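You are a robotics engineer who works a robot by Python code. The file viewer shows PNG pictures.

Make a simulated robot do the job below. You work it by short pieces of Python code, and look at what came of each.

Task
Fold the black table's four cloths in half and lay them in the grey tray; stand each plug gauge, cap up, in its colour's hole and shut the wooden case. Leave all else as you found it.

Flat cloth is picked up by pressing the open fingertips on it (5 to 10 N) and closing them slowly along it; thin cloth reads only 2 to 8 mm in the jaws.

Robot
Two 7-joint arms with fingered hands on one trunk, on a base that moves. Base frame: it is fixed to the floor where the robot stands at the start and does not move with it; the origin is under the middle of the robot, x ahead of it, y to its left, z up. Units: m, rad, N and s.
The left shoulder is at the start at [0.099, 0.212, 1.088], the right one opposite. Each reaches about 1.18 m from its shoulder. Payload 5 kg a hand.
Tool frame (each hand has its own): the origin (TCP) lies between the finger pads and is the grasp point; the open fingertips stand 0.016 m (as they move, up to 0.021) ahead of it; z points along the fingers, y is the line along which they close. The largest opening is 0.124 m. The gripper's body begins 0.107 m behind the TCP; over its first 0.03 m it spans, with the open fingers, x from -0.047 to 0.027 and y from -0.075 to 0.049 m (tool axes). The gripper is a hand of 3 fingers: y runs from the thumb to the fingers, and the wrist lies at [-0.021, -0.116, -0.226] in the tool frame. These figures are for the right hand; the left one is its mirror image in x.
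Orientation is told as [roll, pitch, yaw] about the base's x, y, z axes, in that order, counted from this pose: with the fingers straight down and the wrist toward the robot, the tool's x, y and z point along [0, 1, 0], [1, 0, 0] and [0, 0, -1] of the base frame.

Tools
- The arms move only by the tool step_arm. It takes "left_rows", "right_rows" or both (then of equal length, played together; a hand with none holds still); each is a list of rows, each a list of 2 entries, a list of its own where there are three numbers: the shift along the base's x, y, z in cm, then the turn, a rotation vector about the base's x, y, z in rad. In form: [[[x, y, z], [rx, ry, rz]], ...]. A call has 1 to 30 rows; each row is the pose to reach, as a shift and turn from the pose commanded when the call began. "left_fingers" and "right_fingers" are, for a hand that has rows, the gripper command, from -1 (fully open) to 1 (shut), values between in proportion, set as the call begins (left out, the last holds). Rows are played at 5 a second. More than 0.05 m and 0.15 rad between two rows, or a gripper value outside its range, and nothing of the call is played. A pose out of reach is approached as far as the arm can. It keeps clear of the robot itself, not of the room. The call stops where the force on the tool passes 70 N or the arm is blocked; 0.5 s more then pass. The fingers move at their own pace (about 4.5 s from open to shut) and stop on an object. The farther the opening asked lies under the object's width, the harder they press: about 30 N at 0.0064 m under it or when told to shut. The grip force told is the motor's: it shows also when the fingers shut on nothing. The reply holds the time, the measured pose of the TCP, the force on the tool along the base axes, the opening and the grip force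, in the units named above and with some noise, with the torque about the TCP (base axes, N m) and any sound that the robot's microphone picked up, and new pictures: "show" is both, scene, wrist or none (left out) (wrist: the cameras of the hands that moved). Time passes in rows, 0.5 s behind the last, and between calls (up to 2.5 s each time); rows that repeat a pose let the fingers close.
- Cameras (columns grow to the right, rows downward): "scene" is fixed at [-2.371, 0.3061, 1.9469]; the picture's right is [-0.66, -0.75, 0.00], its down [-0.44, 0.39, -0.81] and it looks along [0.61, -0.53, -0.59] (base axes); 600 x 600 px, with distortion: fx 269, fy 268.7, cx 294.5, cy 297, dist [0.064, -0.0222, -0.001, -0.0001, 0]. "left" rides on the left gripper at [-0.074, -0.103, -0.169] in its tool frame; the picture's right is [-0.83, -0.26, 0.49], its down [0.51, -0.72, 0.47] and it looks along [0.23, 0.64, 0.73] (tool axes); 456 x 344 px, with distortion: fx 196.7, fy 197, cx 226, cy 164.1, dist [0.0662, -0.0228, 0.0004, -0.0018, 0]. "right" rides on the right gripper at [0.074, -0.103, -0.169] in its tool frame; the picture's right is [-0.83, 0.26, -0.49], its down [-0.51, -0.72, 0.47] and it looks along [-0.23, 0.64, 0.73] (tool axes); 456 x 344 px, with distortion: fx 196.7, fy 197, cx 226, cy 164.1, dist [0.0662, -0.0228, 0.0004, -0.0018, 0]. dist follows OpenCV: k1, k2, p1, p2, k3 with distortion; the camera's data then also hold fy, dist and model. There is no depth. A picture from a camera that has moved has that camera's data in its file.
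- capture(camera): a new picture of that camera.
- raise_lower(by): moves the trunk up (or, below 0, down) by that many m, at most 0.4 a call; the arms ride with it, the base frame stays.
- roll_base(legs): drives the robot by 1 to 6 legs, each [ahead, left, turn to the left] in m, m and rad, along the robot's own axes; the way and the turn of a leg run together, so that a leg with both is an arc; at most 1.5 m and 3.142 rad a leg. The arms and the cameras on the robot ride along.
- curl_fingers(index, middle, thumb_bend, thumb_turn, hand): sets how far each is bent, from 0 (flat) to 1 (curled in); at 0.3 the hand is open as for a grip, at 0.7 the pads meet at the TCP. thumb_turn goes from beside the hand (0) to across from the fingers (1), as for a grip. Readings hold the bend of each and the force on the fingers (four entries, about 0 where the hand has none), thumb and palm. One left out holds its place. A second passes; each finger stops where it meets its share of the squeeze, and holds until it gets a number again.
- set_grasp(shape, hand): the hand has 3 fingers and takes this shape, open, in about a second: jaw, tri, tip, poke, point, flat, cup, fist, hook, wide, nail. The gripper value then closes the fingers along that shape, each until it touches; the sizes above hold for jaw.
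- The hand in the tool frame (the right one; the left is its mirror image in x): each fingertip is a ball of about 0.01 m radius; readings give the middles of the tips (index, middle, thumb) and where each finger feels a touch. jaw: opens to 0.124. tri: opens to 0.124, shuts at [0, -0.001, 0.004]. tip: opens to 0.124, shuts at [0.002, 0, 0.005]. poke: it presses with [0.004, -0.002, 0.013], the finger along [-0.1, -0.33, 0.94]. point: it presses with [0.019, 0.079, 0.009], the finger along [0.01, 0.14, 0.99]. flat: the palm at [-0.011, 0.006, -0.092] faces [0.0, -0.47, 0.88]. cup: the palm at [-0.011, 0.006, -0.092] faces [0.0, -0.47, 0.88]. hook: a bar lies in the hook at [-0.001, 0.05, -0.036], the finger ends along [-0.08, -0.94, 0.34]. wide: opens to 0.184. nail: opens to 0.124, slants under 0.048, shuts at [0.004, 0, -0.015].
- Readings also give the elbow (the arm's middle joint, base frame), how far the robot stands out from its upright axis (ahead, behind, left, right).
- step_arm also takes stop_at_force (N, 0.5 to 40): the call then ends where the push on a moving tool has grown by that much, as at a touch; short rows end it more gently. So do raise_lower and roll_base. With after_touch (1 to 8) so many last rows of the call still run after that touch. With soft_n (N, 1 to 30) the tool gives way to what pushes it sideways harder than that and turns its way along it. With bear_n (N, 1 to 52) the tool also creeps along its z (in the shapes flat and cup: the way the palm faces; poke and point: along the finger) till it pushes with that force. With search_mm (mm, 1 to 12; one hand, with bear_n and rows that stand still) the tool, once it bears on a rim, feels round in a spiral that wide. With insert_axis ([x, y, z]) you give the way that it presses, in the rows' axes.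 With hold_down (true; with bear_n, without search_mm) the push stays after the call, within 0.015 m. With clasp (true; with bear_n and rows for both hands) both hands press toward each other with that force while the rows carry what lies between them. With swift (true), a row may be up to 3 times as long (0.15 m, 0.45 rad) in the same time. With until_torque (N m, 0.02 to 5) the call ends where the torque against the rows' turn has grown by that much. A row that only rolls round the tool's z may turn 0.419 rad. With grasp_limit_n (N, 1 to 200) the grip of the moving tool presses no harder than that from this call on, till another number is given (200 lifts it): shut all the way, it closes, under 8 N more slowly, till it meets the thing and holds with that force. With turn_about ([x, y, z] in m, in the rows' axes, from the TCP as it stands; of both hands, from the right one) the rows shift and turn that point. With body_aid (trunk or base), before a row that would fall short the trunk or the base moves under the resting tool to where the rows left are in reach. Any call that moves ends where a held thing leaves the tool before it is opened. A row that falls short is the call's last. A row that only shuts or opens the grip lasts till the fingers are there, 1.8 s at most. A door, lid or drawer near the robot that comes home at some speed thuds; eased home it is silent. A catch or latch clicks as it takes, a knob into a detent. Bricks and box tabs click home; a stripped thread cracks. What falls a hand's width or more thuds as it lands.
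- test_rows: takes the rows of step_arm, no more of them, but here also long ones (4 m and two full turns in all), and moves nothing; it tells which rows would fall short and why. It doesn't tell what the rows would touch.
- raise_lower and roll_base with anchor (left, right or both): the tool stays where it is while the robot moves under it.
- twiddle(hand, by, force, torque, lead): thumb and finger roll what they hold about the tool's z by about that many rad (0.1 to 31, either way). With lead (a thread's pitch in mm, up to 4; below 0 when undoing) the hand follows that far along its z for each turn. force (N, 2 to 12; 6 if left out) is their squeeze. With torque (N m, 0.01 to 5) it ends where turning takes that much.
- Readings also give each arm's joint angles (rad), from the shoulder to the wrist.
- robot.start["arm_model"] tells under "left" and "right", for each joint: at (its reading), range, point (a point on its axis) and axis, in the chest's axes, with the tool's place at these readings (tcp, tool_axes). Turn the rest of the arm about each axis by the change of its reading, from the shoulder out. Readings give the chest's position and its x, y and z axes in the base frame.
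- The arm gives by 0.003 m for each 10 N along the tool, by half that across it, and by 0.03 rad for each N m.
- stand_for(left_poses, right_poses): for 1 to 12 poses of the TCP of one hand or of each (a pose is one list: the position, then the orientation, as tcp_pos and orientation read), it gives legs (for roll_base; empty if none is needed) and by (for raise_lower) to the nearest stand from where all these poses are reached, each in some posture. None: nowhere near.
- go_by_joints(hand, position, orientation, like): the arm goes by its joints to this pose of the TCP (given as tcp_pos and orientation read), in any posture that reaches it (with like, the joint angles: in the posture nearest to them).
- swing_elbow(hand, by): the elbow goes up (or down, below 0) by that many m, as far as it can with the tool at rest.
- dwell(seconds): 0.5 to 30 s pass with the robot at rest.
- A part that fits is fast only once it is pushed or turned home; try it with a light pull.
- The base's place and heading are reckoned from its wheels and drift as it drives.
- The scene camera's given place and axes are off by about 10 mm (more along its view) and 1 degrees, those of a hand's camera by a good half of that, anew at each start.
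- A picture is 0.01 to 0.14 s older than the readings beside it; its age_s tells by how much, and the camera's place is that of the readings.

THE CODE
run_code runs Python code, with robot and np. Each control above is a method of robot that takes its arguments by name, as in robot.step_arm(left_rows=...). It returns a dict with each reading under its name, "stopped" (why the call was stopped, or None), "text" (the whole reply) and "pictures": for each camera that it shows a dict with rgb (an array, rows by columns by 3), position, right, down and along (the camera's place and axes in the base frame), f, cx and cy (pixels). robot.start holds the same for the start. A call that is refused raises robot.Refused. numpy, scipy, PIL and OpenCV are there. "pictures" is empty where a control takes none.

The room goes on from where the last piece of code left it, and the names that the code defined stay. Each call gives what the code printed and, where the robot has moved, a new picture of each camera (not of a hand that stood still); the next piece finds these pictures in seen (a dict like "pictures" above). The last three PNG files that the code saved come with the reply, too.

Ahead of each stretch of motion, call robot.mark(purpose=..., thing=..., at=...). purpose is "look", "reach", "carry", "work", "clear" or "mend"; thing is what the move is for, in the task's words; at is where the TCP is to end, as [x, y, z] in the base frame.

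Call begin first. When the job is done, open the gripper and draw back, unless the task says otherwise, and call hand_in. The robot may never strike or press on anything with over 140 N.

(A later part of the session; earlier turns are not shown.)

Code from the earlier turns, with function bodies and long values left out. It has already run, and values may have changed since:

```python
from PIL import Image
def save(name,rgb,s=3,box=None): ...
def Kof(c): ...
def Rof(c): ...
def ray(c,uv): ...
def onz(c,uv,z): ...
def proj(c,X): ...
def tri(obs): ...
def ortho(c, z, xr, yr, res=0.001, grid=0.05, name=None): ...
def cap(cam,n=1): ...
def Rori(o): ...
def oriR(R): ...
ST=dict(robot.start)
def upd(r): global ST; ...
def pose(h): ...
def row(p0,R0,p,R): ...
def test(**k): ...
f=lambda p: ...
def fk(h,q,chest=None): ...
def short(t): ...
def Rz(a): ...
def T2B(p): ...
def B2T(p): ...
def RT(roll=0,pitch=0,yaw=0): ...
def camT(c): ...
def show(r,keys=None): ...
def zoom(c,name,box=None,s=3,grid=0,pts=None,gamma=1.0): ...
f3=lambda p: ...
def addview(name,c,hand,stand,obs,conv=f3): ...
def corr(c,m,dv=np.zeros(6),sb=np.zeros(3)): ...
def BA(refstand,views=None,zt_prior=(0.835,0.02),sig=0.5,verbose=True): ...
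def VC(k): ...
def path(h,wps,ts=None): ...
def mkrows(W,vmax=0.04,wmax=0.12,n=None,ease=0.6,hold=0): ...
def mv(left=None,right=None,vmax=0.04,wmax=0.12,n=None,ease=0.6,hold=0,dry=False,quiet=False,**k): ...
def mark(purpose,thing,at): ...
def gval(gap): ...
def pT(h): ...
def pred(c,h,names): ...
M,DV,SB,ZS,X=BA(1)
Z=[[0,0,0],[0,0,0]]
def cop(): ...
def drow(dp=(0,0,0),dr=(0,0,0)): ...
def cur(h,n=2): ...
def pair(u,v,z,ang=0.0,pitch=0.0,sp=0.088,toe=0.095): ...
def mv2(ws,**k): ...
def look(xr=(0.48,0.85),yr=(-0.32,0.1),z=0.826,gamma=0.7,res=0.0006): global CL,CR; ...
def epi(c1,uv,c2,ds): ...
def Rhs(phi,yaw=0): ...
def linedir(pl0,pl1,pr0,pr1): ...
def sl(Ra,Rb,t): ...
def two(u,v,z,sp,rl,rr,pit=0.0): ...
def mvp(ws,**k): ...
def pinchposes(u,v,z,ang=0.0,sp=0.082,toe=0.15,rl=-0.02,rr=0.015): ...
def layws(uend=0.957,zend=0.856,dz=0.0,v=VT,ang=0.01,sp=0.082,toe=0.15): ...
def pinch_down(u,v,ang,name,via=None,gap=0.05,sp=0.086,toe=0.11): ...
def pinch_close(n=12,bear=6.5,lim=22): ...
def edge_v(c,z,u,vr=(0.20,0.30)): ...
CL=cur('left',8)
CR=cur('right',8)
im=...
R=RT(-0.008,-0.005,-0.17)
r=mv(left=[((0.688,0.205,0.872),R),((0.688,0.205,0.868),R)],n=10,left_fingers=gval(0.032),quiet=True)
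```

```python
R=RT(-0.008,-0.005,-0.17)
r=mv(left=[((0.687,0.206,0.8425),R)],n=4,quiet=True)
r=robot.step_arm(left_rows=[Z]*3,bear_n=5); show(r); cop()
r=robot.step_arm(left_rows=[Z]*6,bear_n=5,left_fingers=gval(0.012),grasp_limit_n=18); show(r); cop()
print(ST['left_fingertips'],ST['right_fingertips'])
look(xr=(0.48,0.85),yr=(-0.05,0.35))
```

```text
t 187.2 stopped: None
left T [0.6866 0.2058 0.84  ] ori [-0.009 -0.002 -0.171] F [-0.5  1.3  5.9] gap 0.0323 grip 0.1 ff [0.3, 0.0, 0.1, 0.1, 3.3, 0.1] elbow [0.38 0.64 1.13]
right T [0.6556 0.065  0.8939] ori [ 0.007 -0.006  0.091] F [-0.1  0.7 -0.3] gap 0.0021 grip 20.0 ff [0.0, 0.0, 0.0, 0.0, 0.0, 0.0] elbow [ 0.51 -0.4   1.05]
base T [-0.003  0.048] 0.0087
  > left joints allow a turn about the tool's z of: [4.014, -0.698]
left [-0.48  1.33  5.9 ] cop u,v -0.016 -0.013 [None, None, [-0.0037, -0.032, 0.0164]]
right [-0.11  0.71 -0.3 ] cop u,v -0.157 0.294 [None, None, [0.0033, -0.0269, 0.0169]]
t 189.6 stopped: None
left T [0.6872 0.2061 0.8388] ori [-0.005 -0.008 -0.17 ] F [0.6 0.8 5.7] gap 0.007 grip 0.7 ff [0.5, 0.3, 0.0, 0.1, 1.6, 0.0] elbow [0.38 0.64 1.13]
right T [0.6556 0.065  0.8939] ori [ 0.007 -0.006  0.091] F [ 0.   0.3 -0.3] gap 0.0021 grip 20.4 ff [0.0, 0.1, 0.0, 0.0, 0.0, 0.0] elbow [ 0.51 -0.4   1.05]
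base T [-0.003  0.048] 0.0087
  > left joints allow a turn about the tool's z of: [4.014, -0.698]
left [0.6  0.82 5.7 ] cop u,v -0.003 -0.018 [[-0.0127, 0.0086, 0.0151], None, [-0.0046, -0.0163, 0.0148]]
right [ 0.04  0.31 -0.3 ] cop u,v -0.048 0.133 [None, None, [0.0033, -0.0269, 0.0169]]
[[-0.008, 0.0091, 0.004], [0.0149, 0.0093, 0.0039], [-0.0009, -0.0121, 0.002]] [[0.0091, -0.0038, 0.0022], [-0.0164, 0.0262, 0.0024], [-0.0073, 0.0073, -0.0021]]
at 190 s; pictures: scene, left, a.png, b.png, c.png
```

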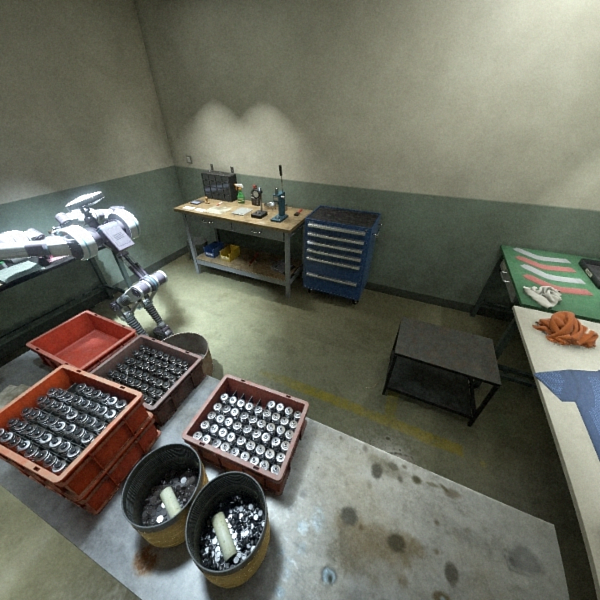

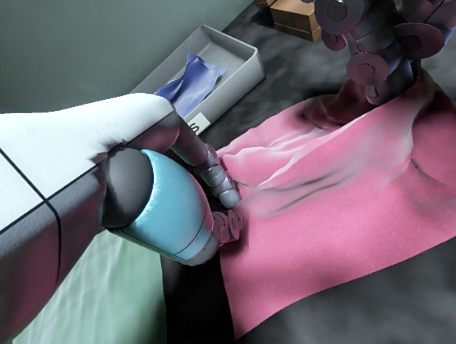

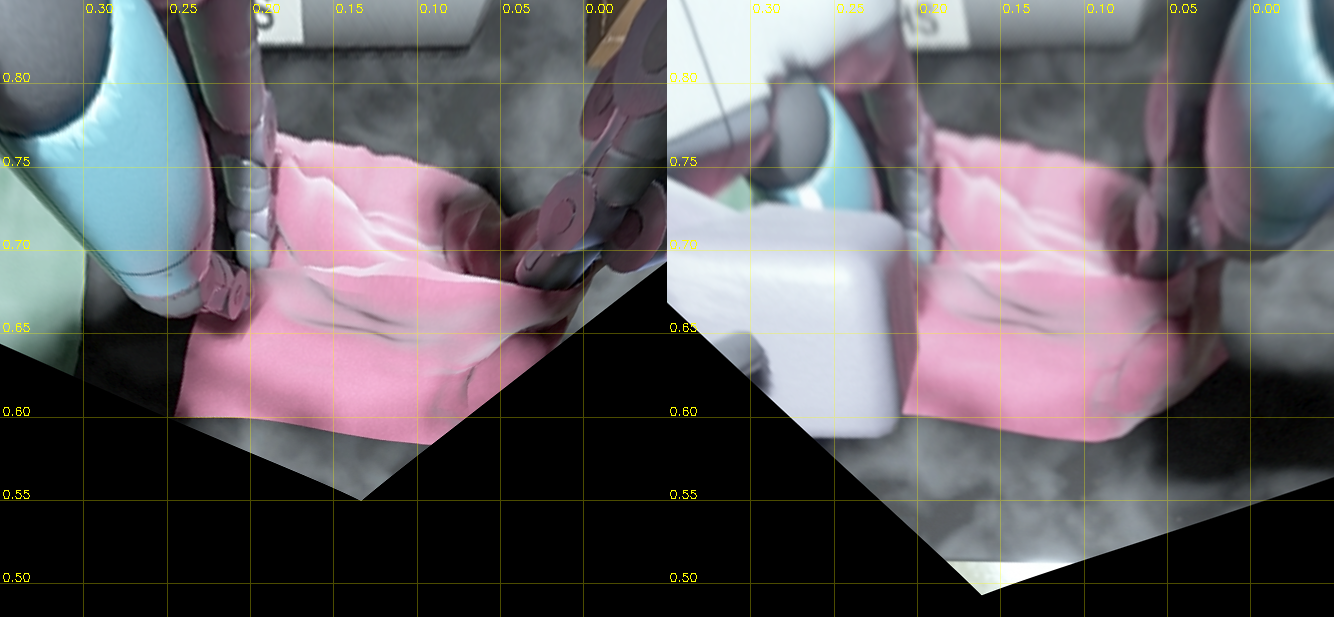

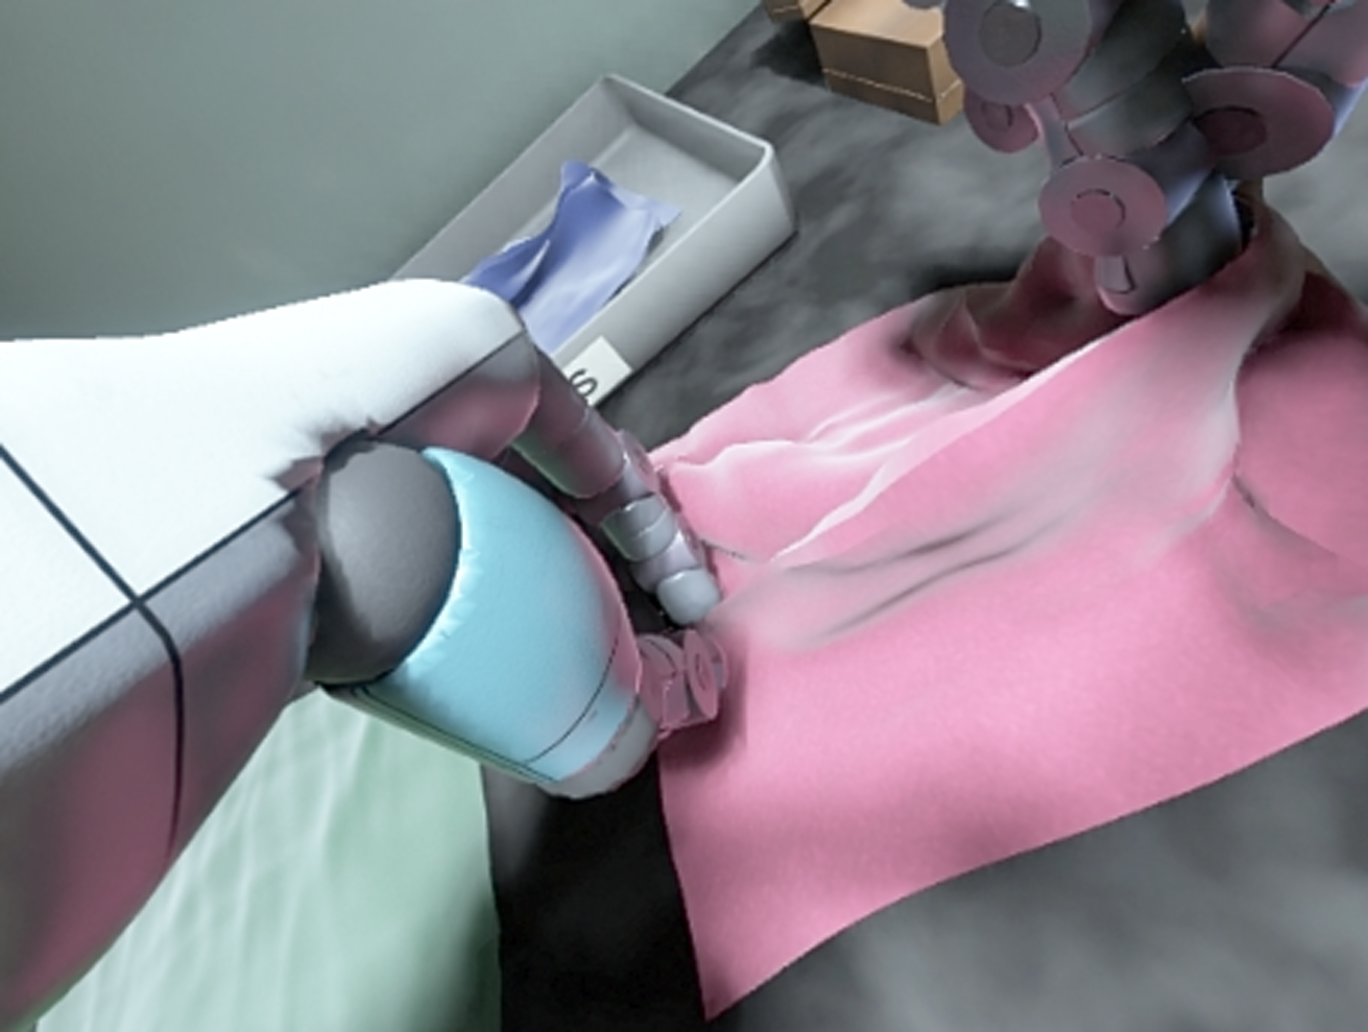

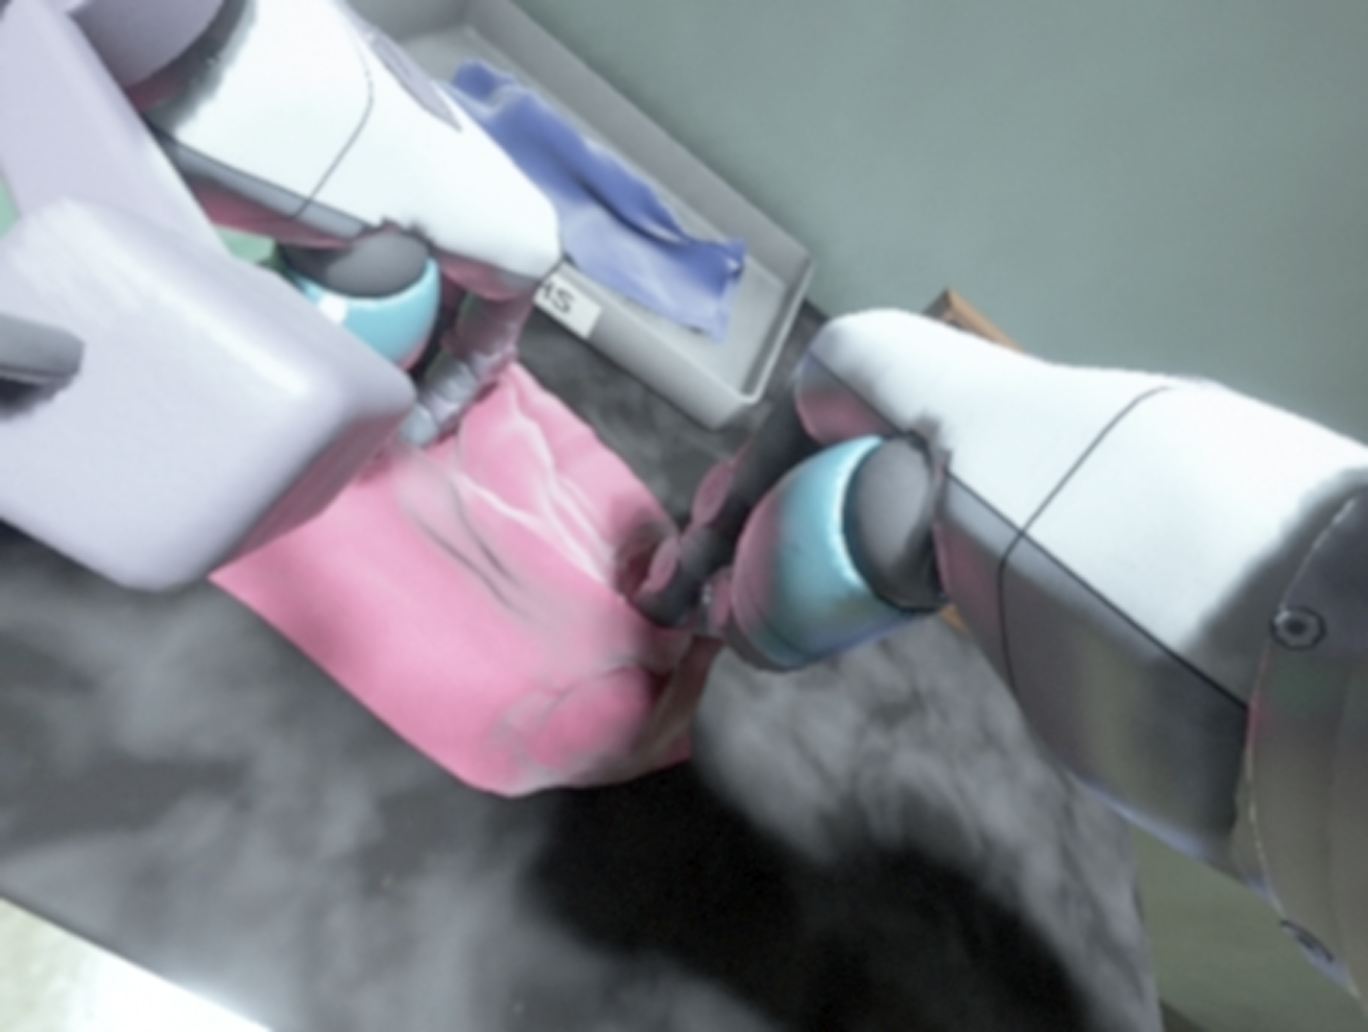

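```python
r=robot.step_arm(left_rows=[drow((0,0,0.0008)),drow((0,0,0.0015)),drow((0,0,0.002)),drow((0,0,0.002)),drow((0,0,0.002))],left_fingers=1,grasp_limit_n=14); show(r)
print(ST['left_fingertips'],ST['right_fingertips'])
look(xr=(0.48,0.85),yr=(-0.05,0.35))
```

```text
t 191.2 stopped: None
left T [0.6866 0.2059 0.8395] ori [-0.005 -0.007 -0.17 ] F [-0.3  1.2  3.2] gap 0.0018 grip 14.3 ff [1.1, 0.0, 0.0, 0.0, 0.0, 0.0] elbow [0.38 0.64 1.13]
right T [0.6557 0.0648 0.8939] ori [ 0.007 -0.006  0.091] F [ 0.2  0.2 -0.5] gap 0.0021 grip 20.2 ff [0.0, 0.0, 0.0, 0.0, 0.0, 0.1] elbow [ 0.51 -0.4   1.05]
base T [-0.003  0.048] 0.0087
  > left joints allow a turn about the tool's z of: [4.014, -0.698]
[[-0.0076, 0.0078, 0.0051], [0.0162, 0.0046, 0.0031], [0.0004, -0.0081, 0.0012]] [[0.0091, -0.0038, 0.0022], [-0.0164, 0.0262, 0.0024], [-0.0073, 0.0073, -0.0021]]
at 191 s; pictures: scene, left, a.png, b.png, c.png
```

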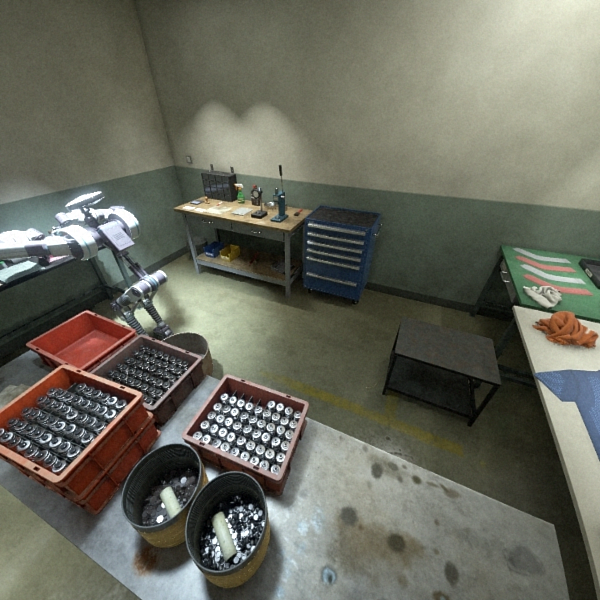

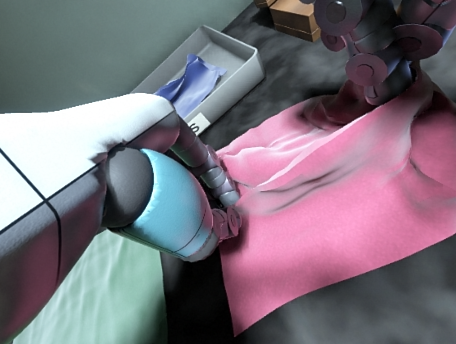

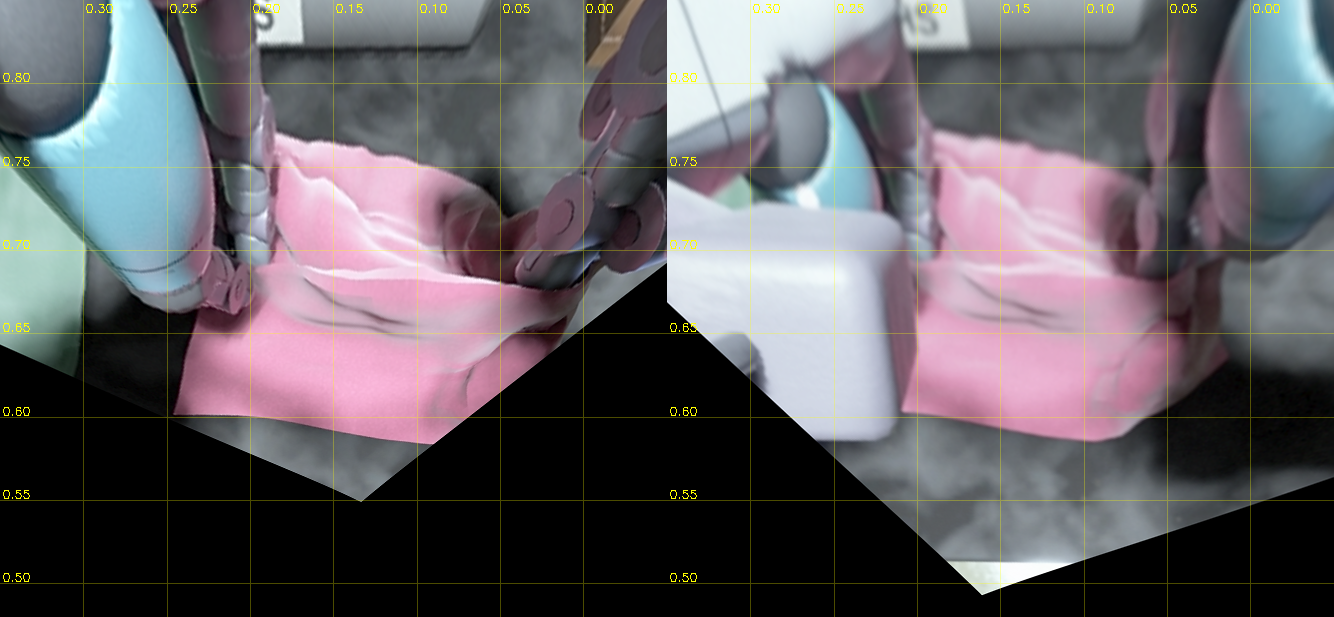

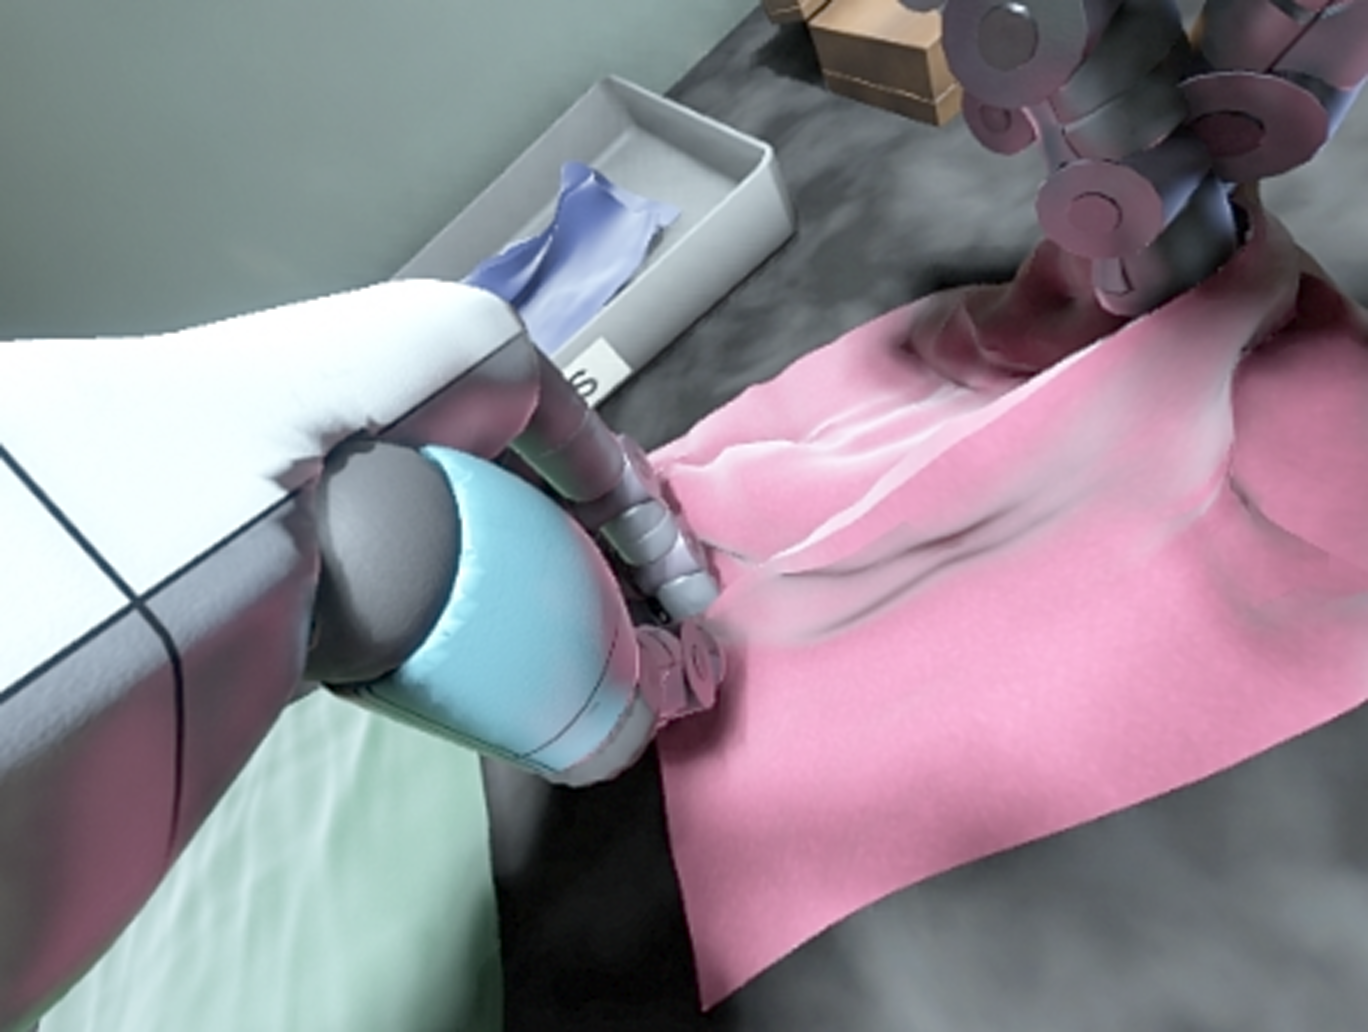

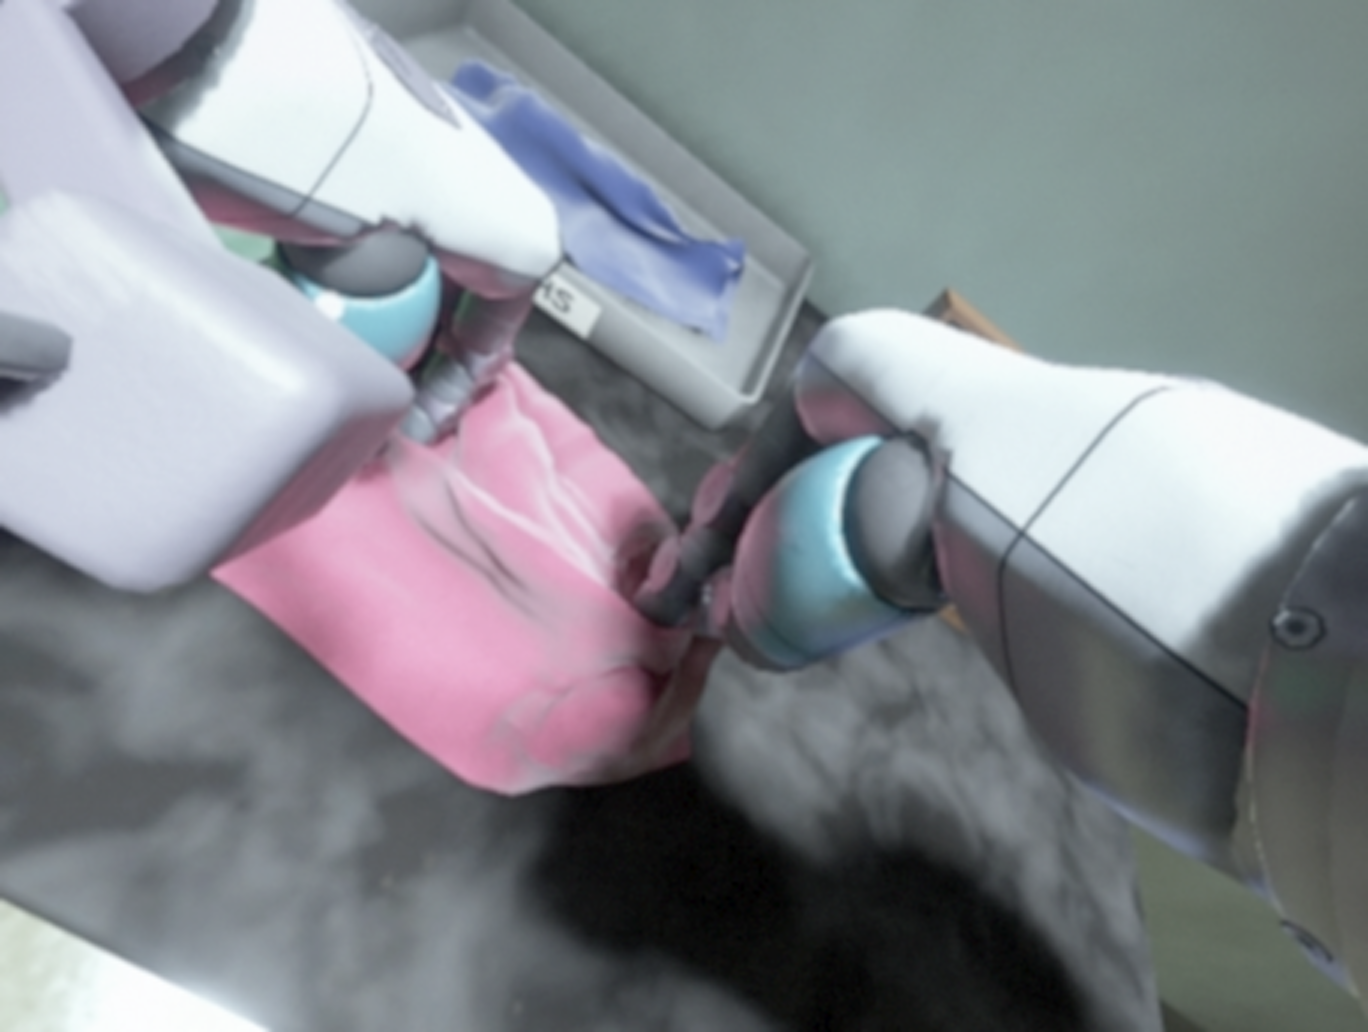

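```python
def safe(r):
    if r['stopped']:
        r2=robot.step_arm(left_rows=[Z],right_rows=[Z],left_fingers=1,right_fingers=1); show(r2)
mark('work','pink cloth: fold in half',(0.675,0.216,0.915))
r=mv(left=[((0.686,0.207,0.855),RT(-0.012,-0.005,-0.17)),((0.680,0.213,0.885),RT(-0.035,0,-0.17)),((0.674,0.216,0.915),RT(-0.05,0,-0.17))],
     right=[((0.656,0.065,0.896),RT(0.012,-0.005,0.095)),((0.660,0.065,0.903),RT(0.03,0,0.12)),((0.664,0.065,0.915),RT(0.04,0,0.14))],n=10,grasp_limit_n=16); safe(r)
print(ST['left_fingertips'],ST['right_fingertips'])
look(xr=(0.48,0.85),yr=(-0.05,0.35))
```

```text
t 193.4 stopped: stopped in row 9 (right hand): the held thing left the tool; the commanded pose is now the measured one
left T [0.6756 0.2154 0.9086] ori [-0.045  0.002 -0.171] F [ 0.2  0.  -0.2] gap 0.0002 grip 15.8 ff [0.0, 0.1, 0.0, 0.1, 0.0, 0.0] elbow [0.36 0.66 1.15]
right T [0.6635 0.0655 0.9125] ori [0.04  0.004 0.135] F [ 0.1  0.5 -0.4] gap 0.0042 grip 14.0 ff [0.0, 0.1, 0.1, 0.1, 0.0, 0.1] elbow [ 0.51 -0.41  1.05]
base T [-0.003  0.048] 0.0087
  > left joints allow a turn about the tool's z of: [3.84, -1.92]
  > right joints allow a turn about the tool's z of: [1.745, -4.189]
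  > stopped in row 9 (right hand): the held thing left the tool; the commanded pose is now the measured one
t 194.1 stopped: None
left T [0.6758 0.2154 0.9083] ori [-0.045  0.002 -0.172] F [-0.1  0.4 -0.1] gap 0.0002 grip 16.0 ff [0.0, 0.1, 0.0, 0.0, 0.0, 0.0] elbow [0.36 0.66 1.15]
right T [0.6635 0.0658 0.9123] ori [0.04  0.004 0.135] F [ 0.2  0.1 -0.5] gap 0.0011 grip 0.0 ff [0.1, 0.0, 0.1, 0.0, 0.1, 0.0] elbow [ 0.51 -0.41  1.05]
base T [-0.003  0.048] 0.0087
  > left joints allow a turn about the tool's z of: [3.84, -1.92]
  > right joints allow a turn about the tool's z of: [1.745, -4.189]
[[-0.0089, 0.0077, 0.0051], [0.0145, 0.0046, 0.0031], [-0.0005, -0.0093, 0.0018]] [[0.0099, 0.0058, 0.0044], [-0.0164, 0.0228, 0.0052], [-0.0047, -0.0072, 0.0043]]
at 194 s; pictures: scene, right, left, a.png, b.png, c.png
```

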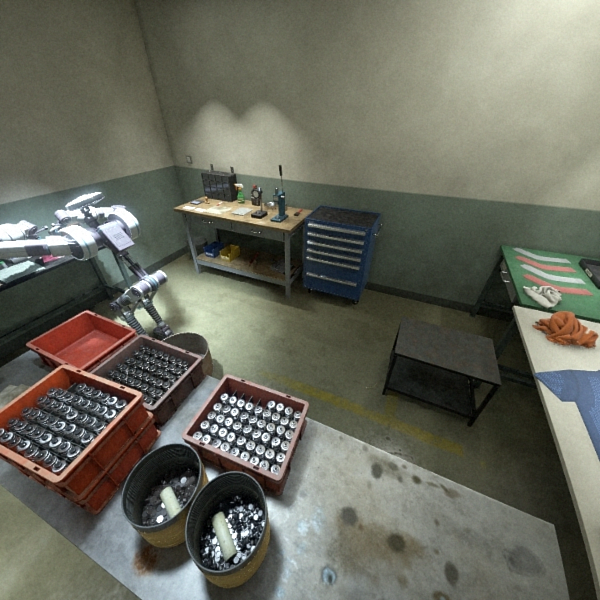

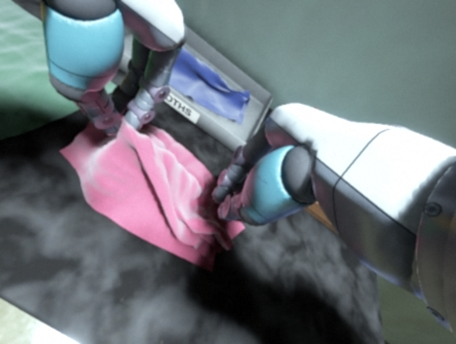

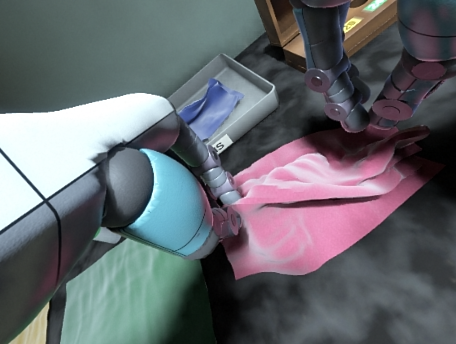

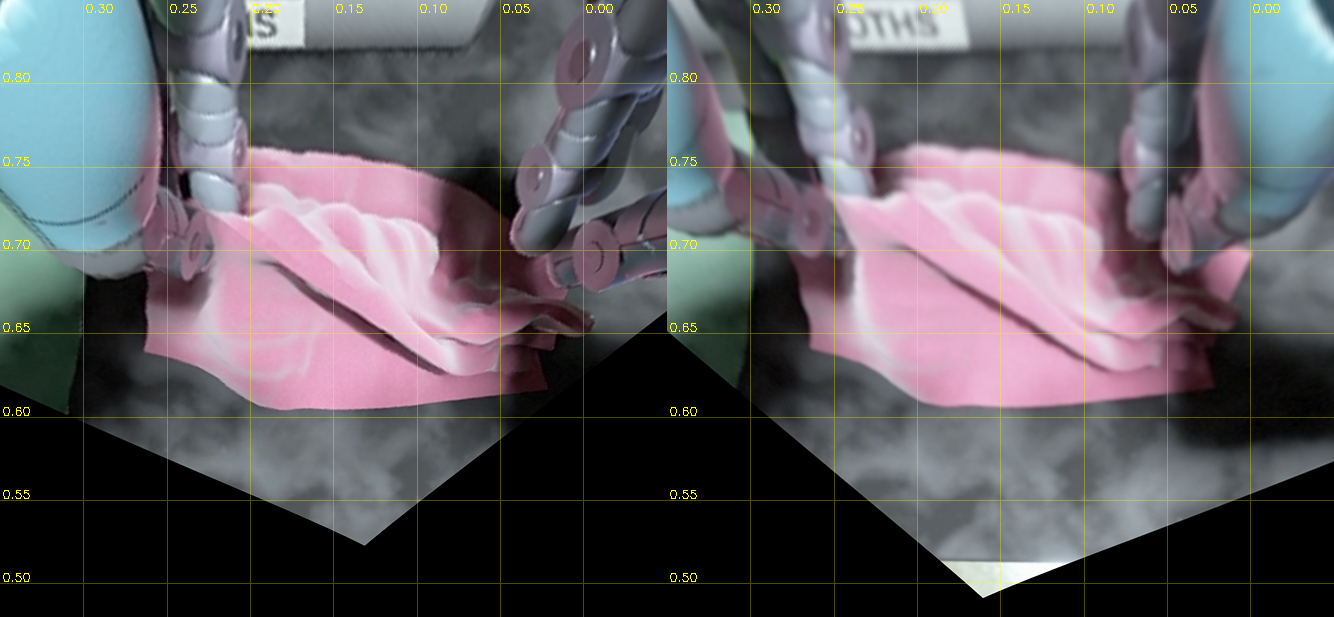

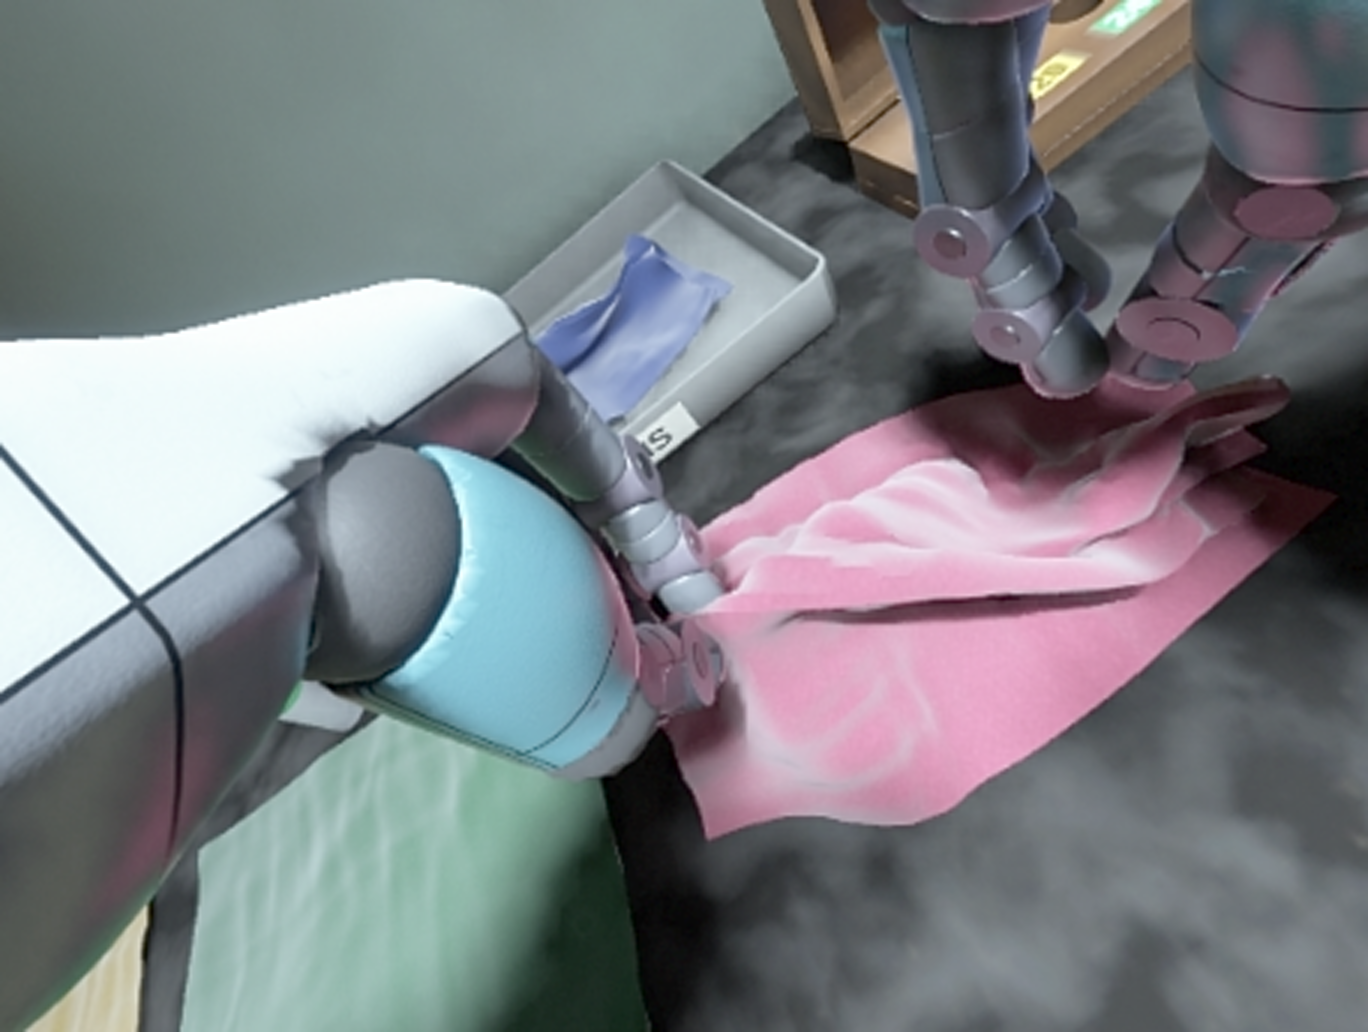

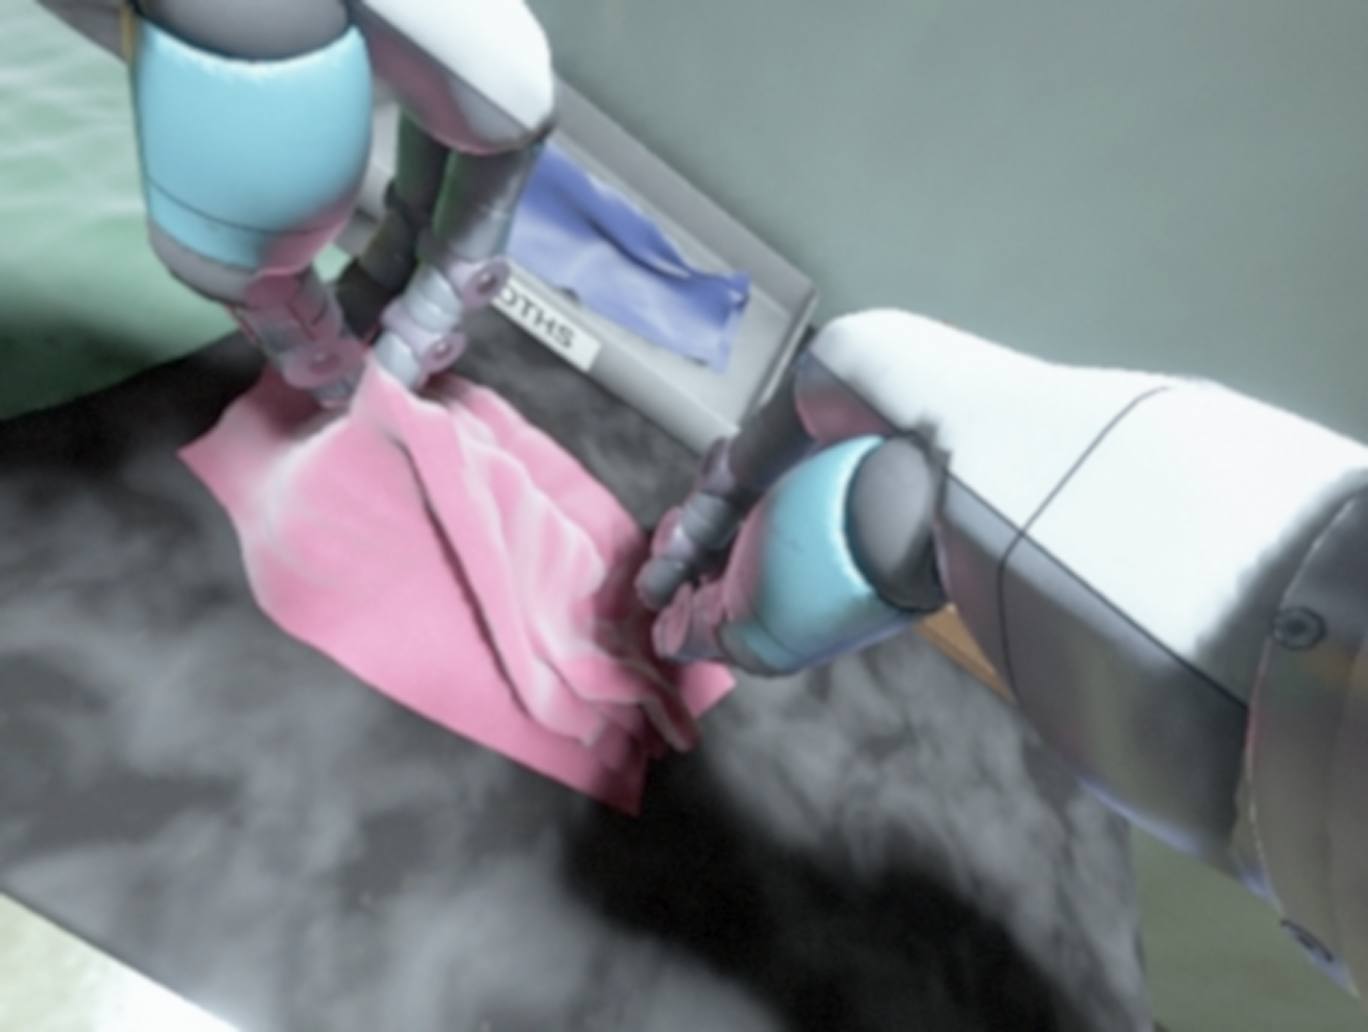

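```python
CL=cur('left',8); CR=cur('right',8)
zoom(CL,'b.png',box=(310,100,456,220),s=9,gamma=0.6,grid=10); zoom(CR,'c.png',box=(150,170,270,280),s=10,gamma=0.6,grid=10)
print(CL['position'],CR['position'])
im=[ortho(dict(c,rgb=(255*(c['rgb']/255.)**0.6).astype(np.uint8)),0.826,(0.59,0.77),(-0.03,0.14),res=0.00025,grid=0.02) for c in(CL,CR)]
Image.fromarray(np.hstack(im)).save('a.png')
```

```text
[0.57270617 0.16939152 1.06963172] [0.54244521 0.11873637 1.09673933]
at 194 s; pictures: b.png, c.png, a.png
```

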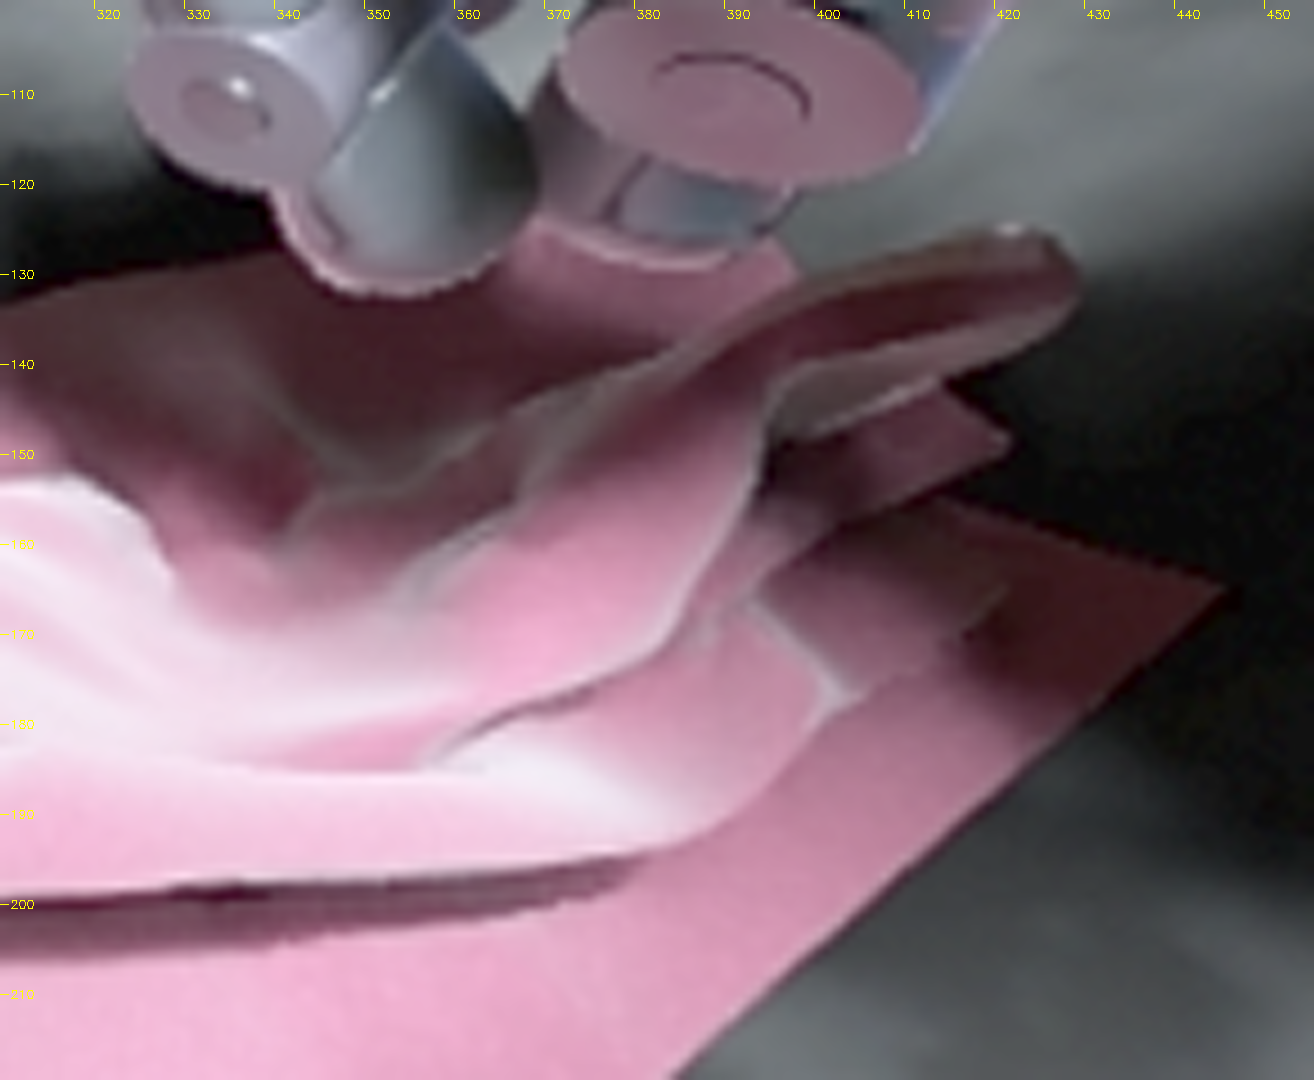

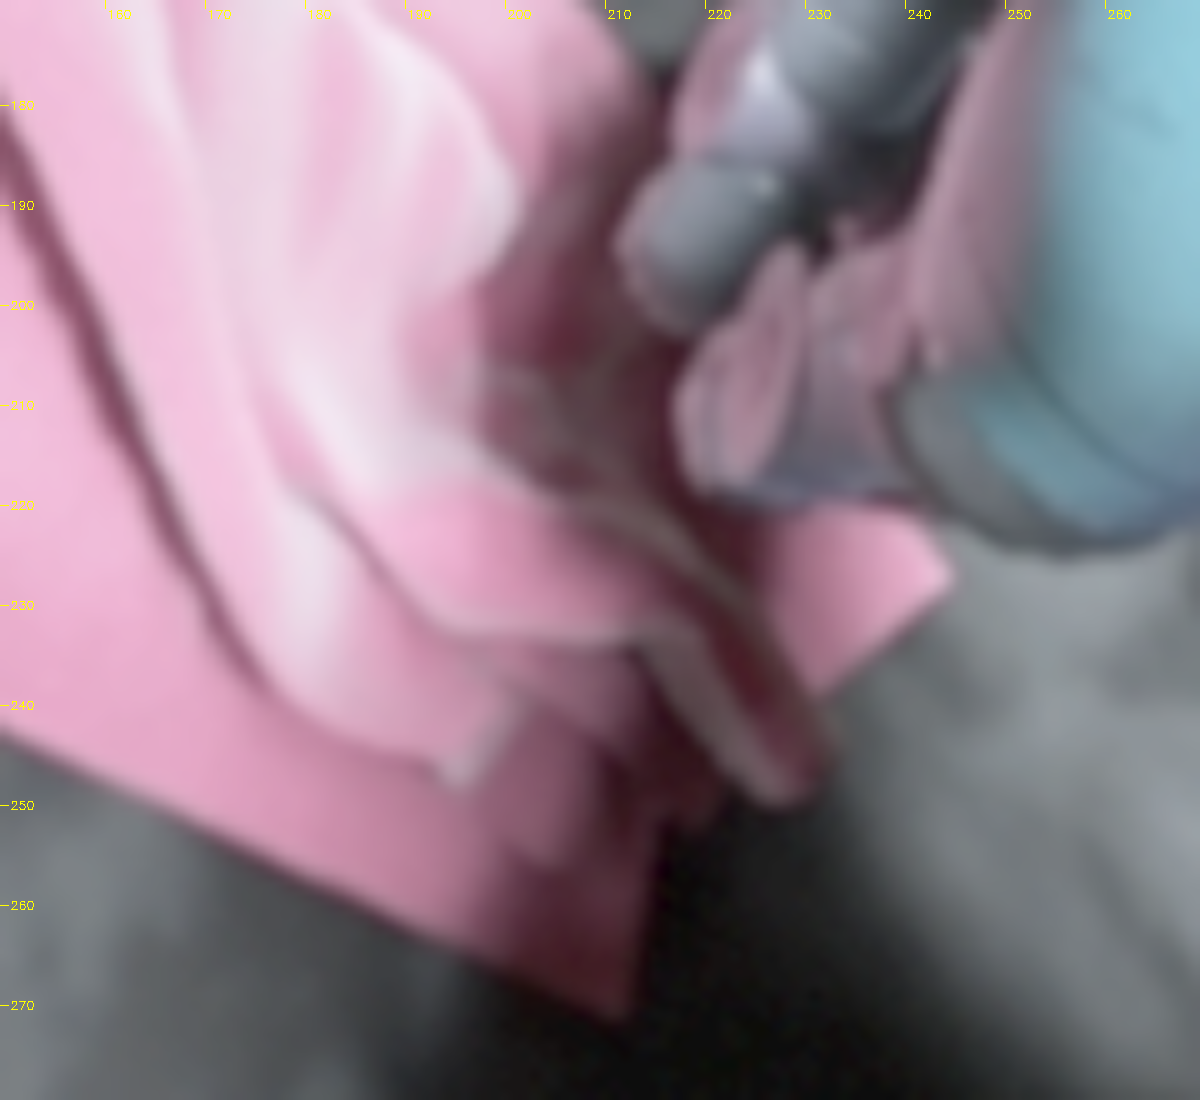

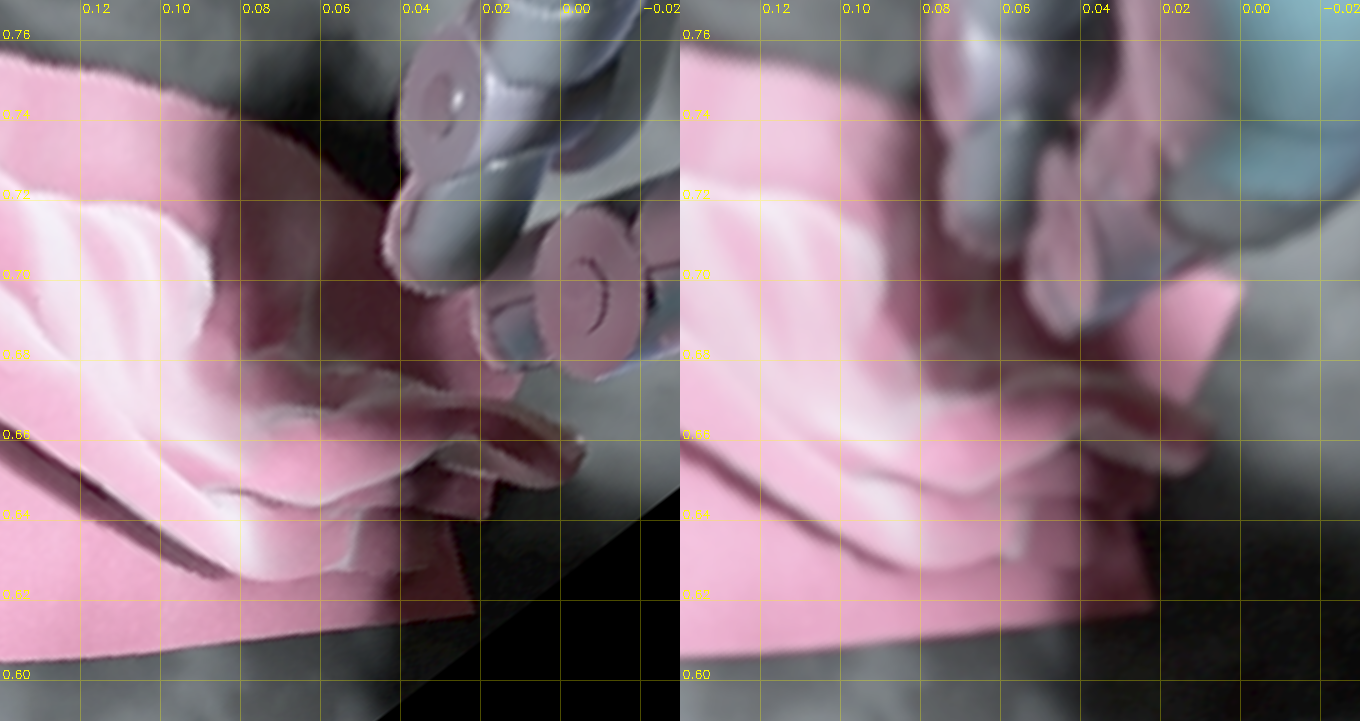

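```python
for n,a,b in [('tip',(429,131),(232,246)),('bend',(395,142.5),(215,232.5)),('low',(383.5,170),(193.5,232)),('farridge0',(367,156),(204,219.5)),('NR',(446,165),(212,272)),('fold',(402,177),(195,246))]:
    P,e=tri([(CL,a),(CR,b)]); print(n,P.round(4),np.round(e,4))
```

```text
tip [0.6387 0.0281 0.8715] [0.0025 0.0025]
bend [0.6444 0.0529 0.8704] [0.0007 0.0007]
low [0.6339 0.0748 0.8604] [0.0003 0.0003]
farridge0 [0.6554 0.0703 0.8567] [0.0005 0.0005]
NR [0.6166 0.0222 0.8277] [0.0005 0.0005]
fold [0.6262 0.0617 0.8424] [0.001 0.001]
at 194 s; pictures: none, as the robot has not moved
```

```python
mark('mend','pink cloth: pinch the standing midline with the right hand',(0.647,0.050,0.856))
R=RT(0.02,0,0.10)
r=mv(right=[((0.652,0.055,0.902),RT(0.03,0,0.11)),((0.647,0.050,0.88),R),((0.647,0.050,0.856),R)],n=10,right_fingers=gval(0.038)); 
print(ST['right_fingertips'])
look(xr=(0.55,0.8),yr=(-0.05,0.3),res=0.0005)
```

```text
t 196.6 stopped: None
left T [0.6757 0.2154 0.9086] ori [-0.045  0.002 -0.172] F [-0.1  0.  -0.2] gap 0.0002 grip 16.3 ff [0.0, 0.1, 0.0, 0.0, 0.1, 0.1] elbow [0.36 0.66 1.15]
right T [0.6468 0.0498 0.8567] ori [0.017 0.002 0.102] F [-0.   0.2 -0.3] gap 0.0347 grip 0.0 ff [0.0, 0.1, 0.1, 0.0, 0.0, 0.0] elbow [ 0.49 -0.42  1.03]
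base T [-0.003  0.048] 0.0087
  > right joints allow a turn about the tool's z of: [0.873, -4.363]
[[0.0095, 0.0293, 0.0054], [-0.0152, 0.0275, 0.0051], [0.0003, -0.0279, 0.0036]]
at 197 s; pictures: scene, right, a.png, b.png, c.png
```

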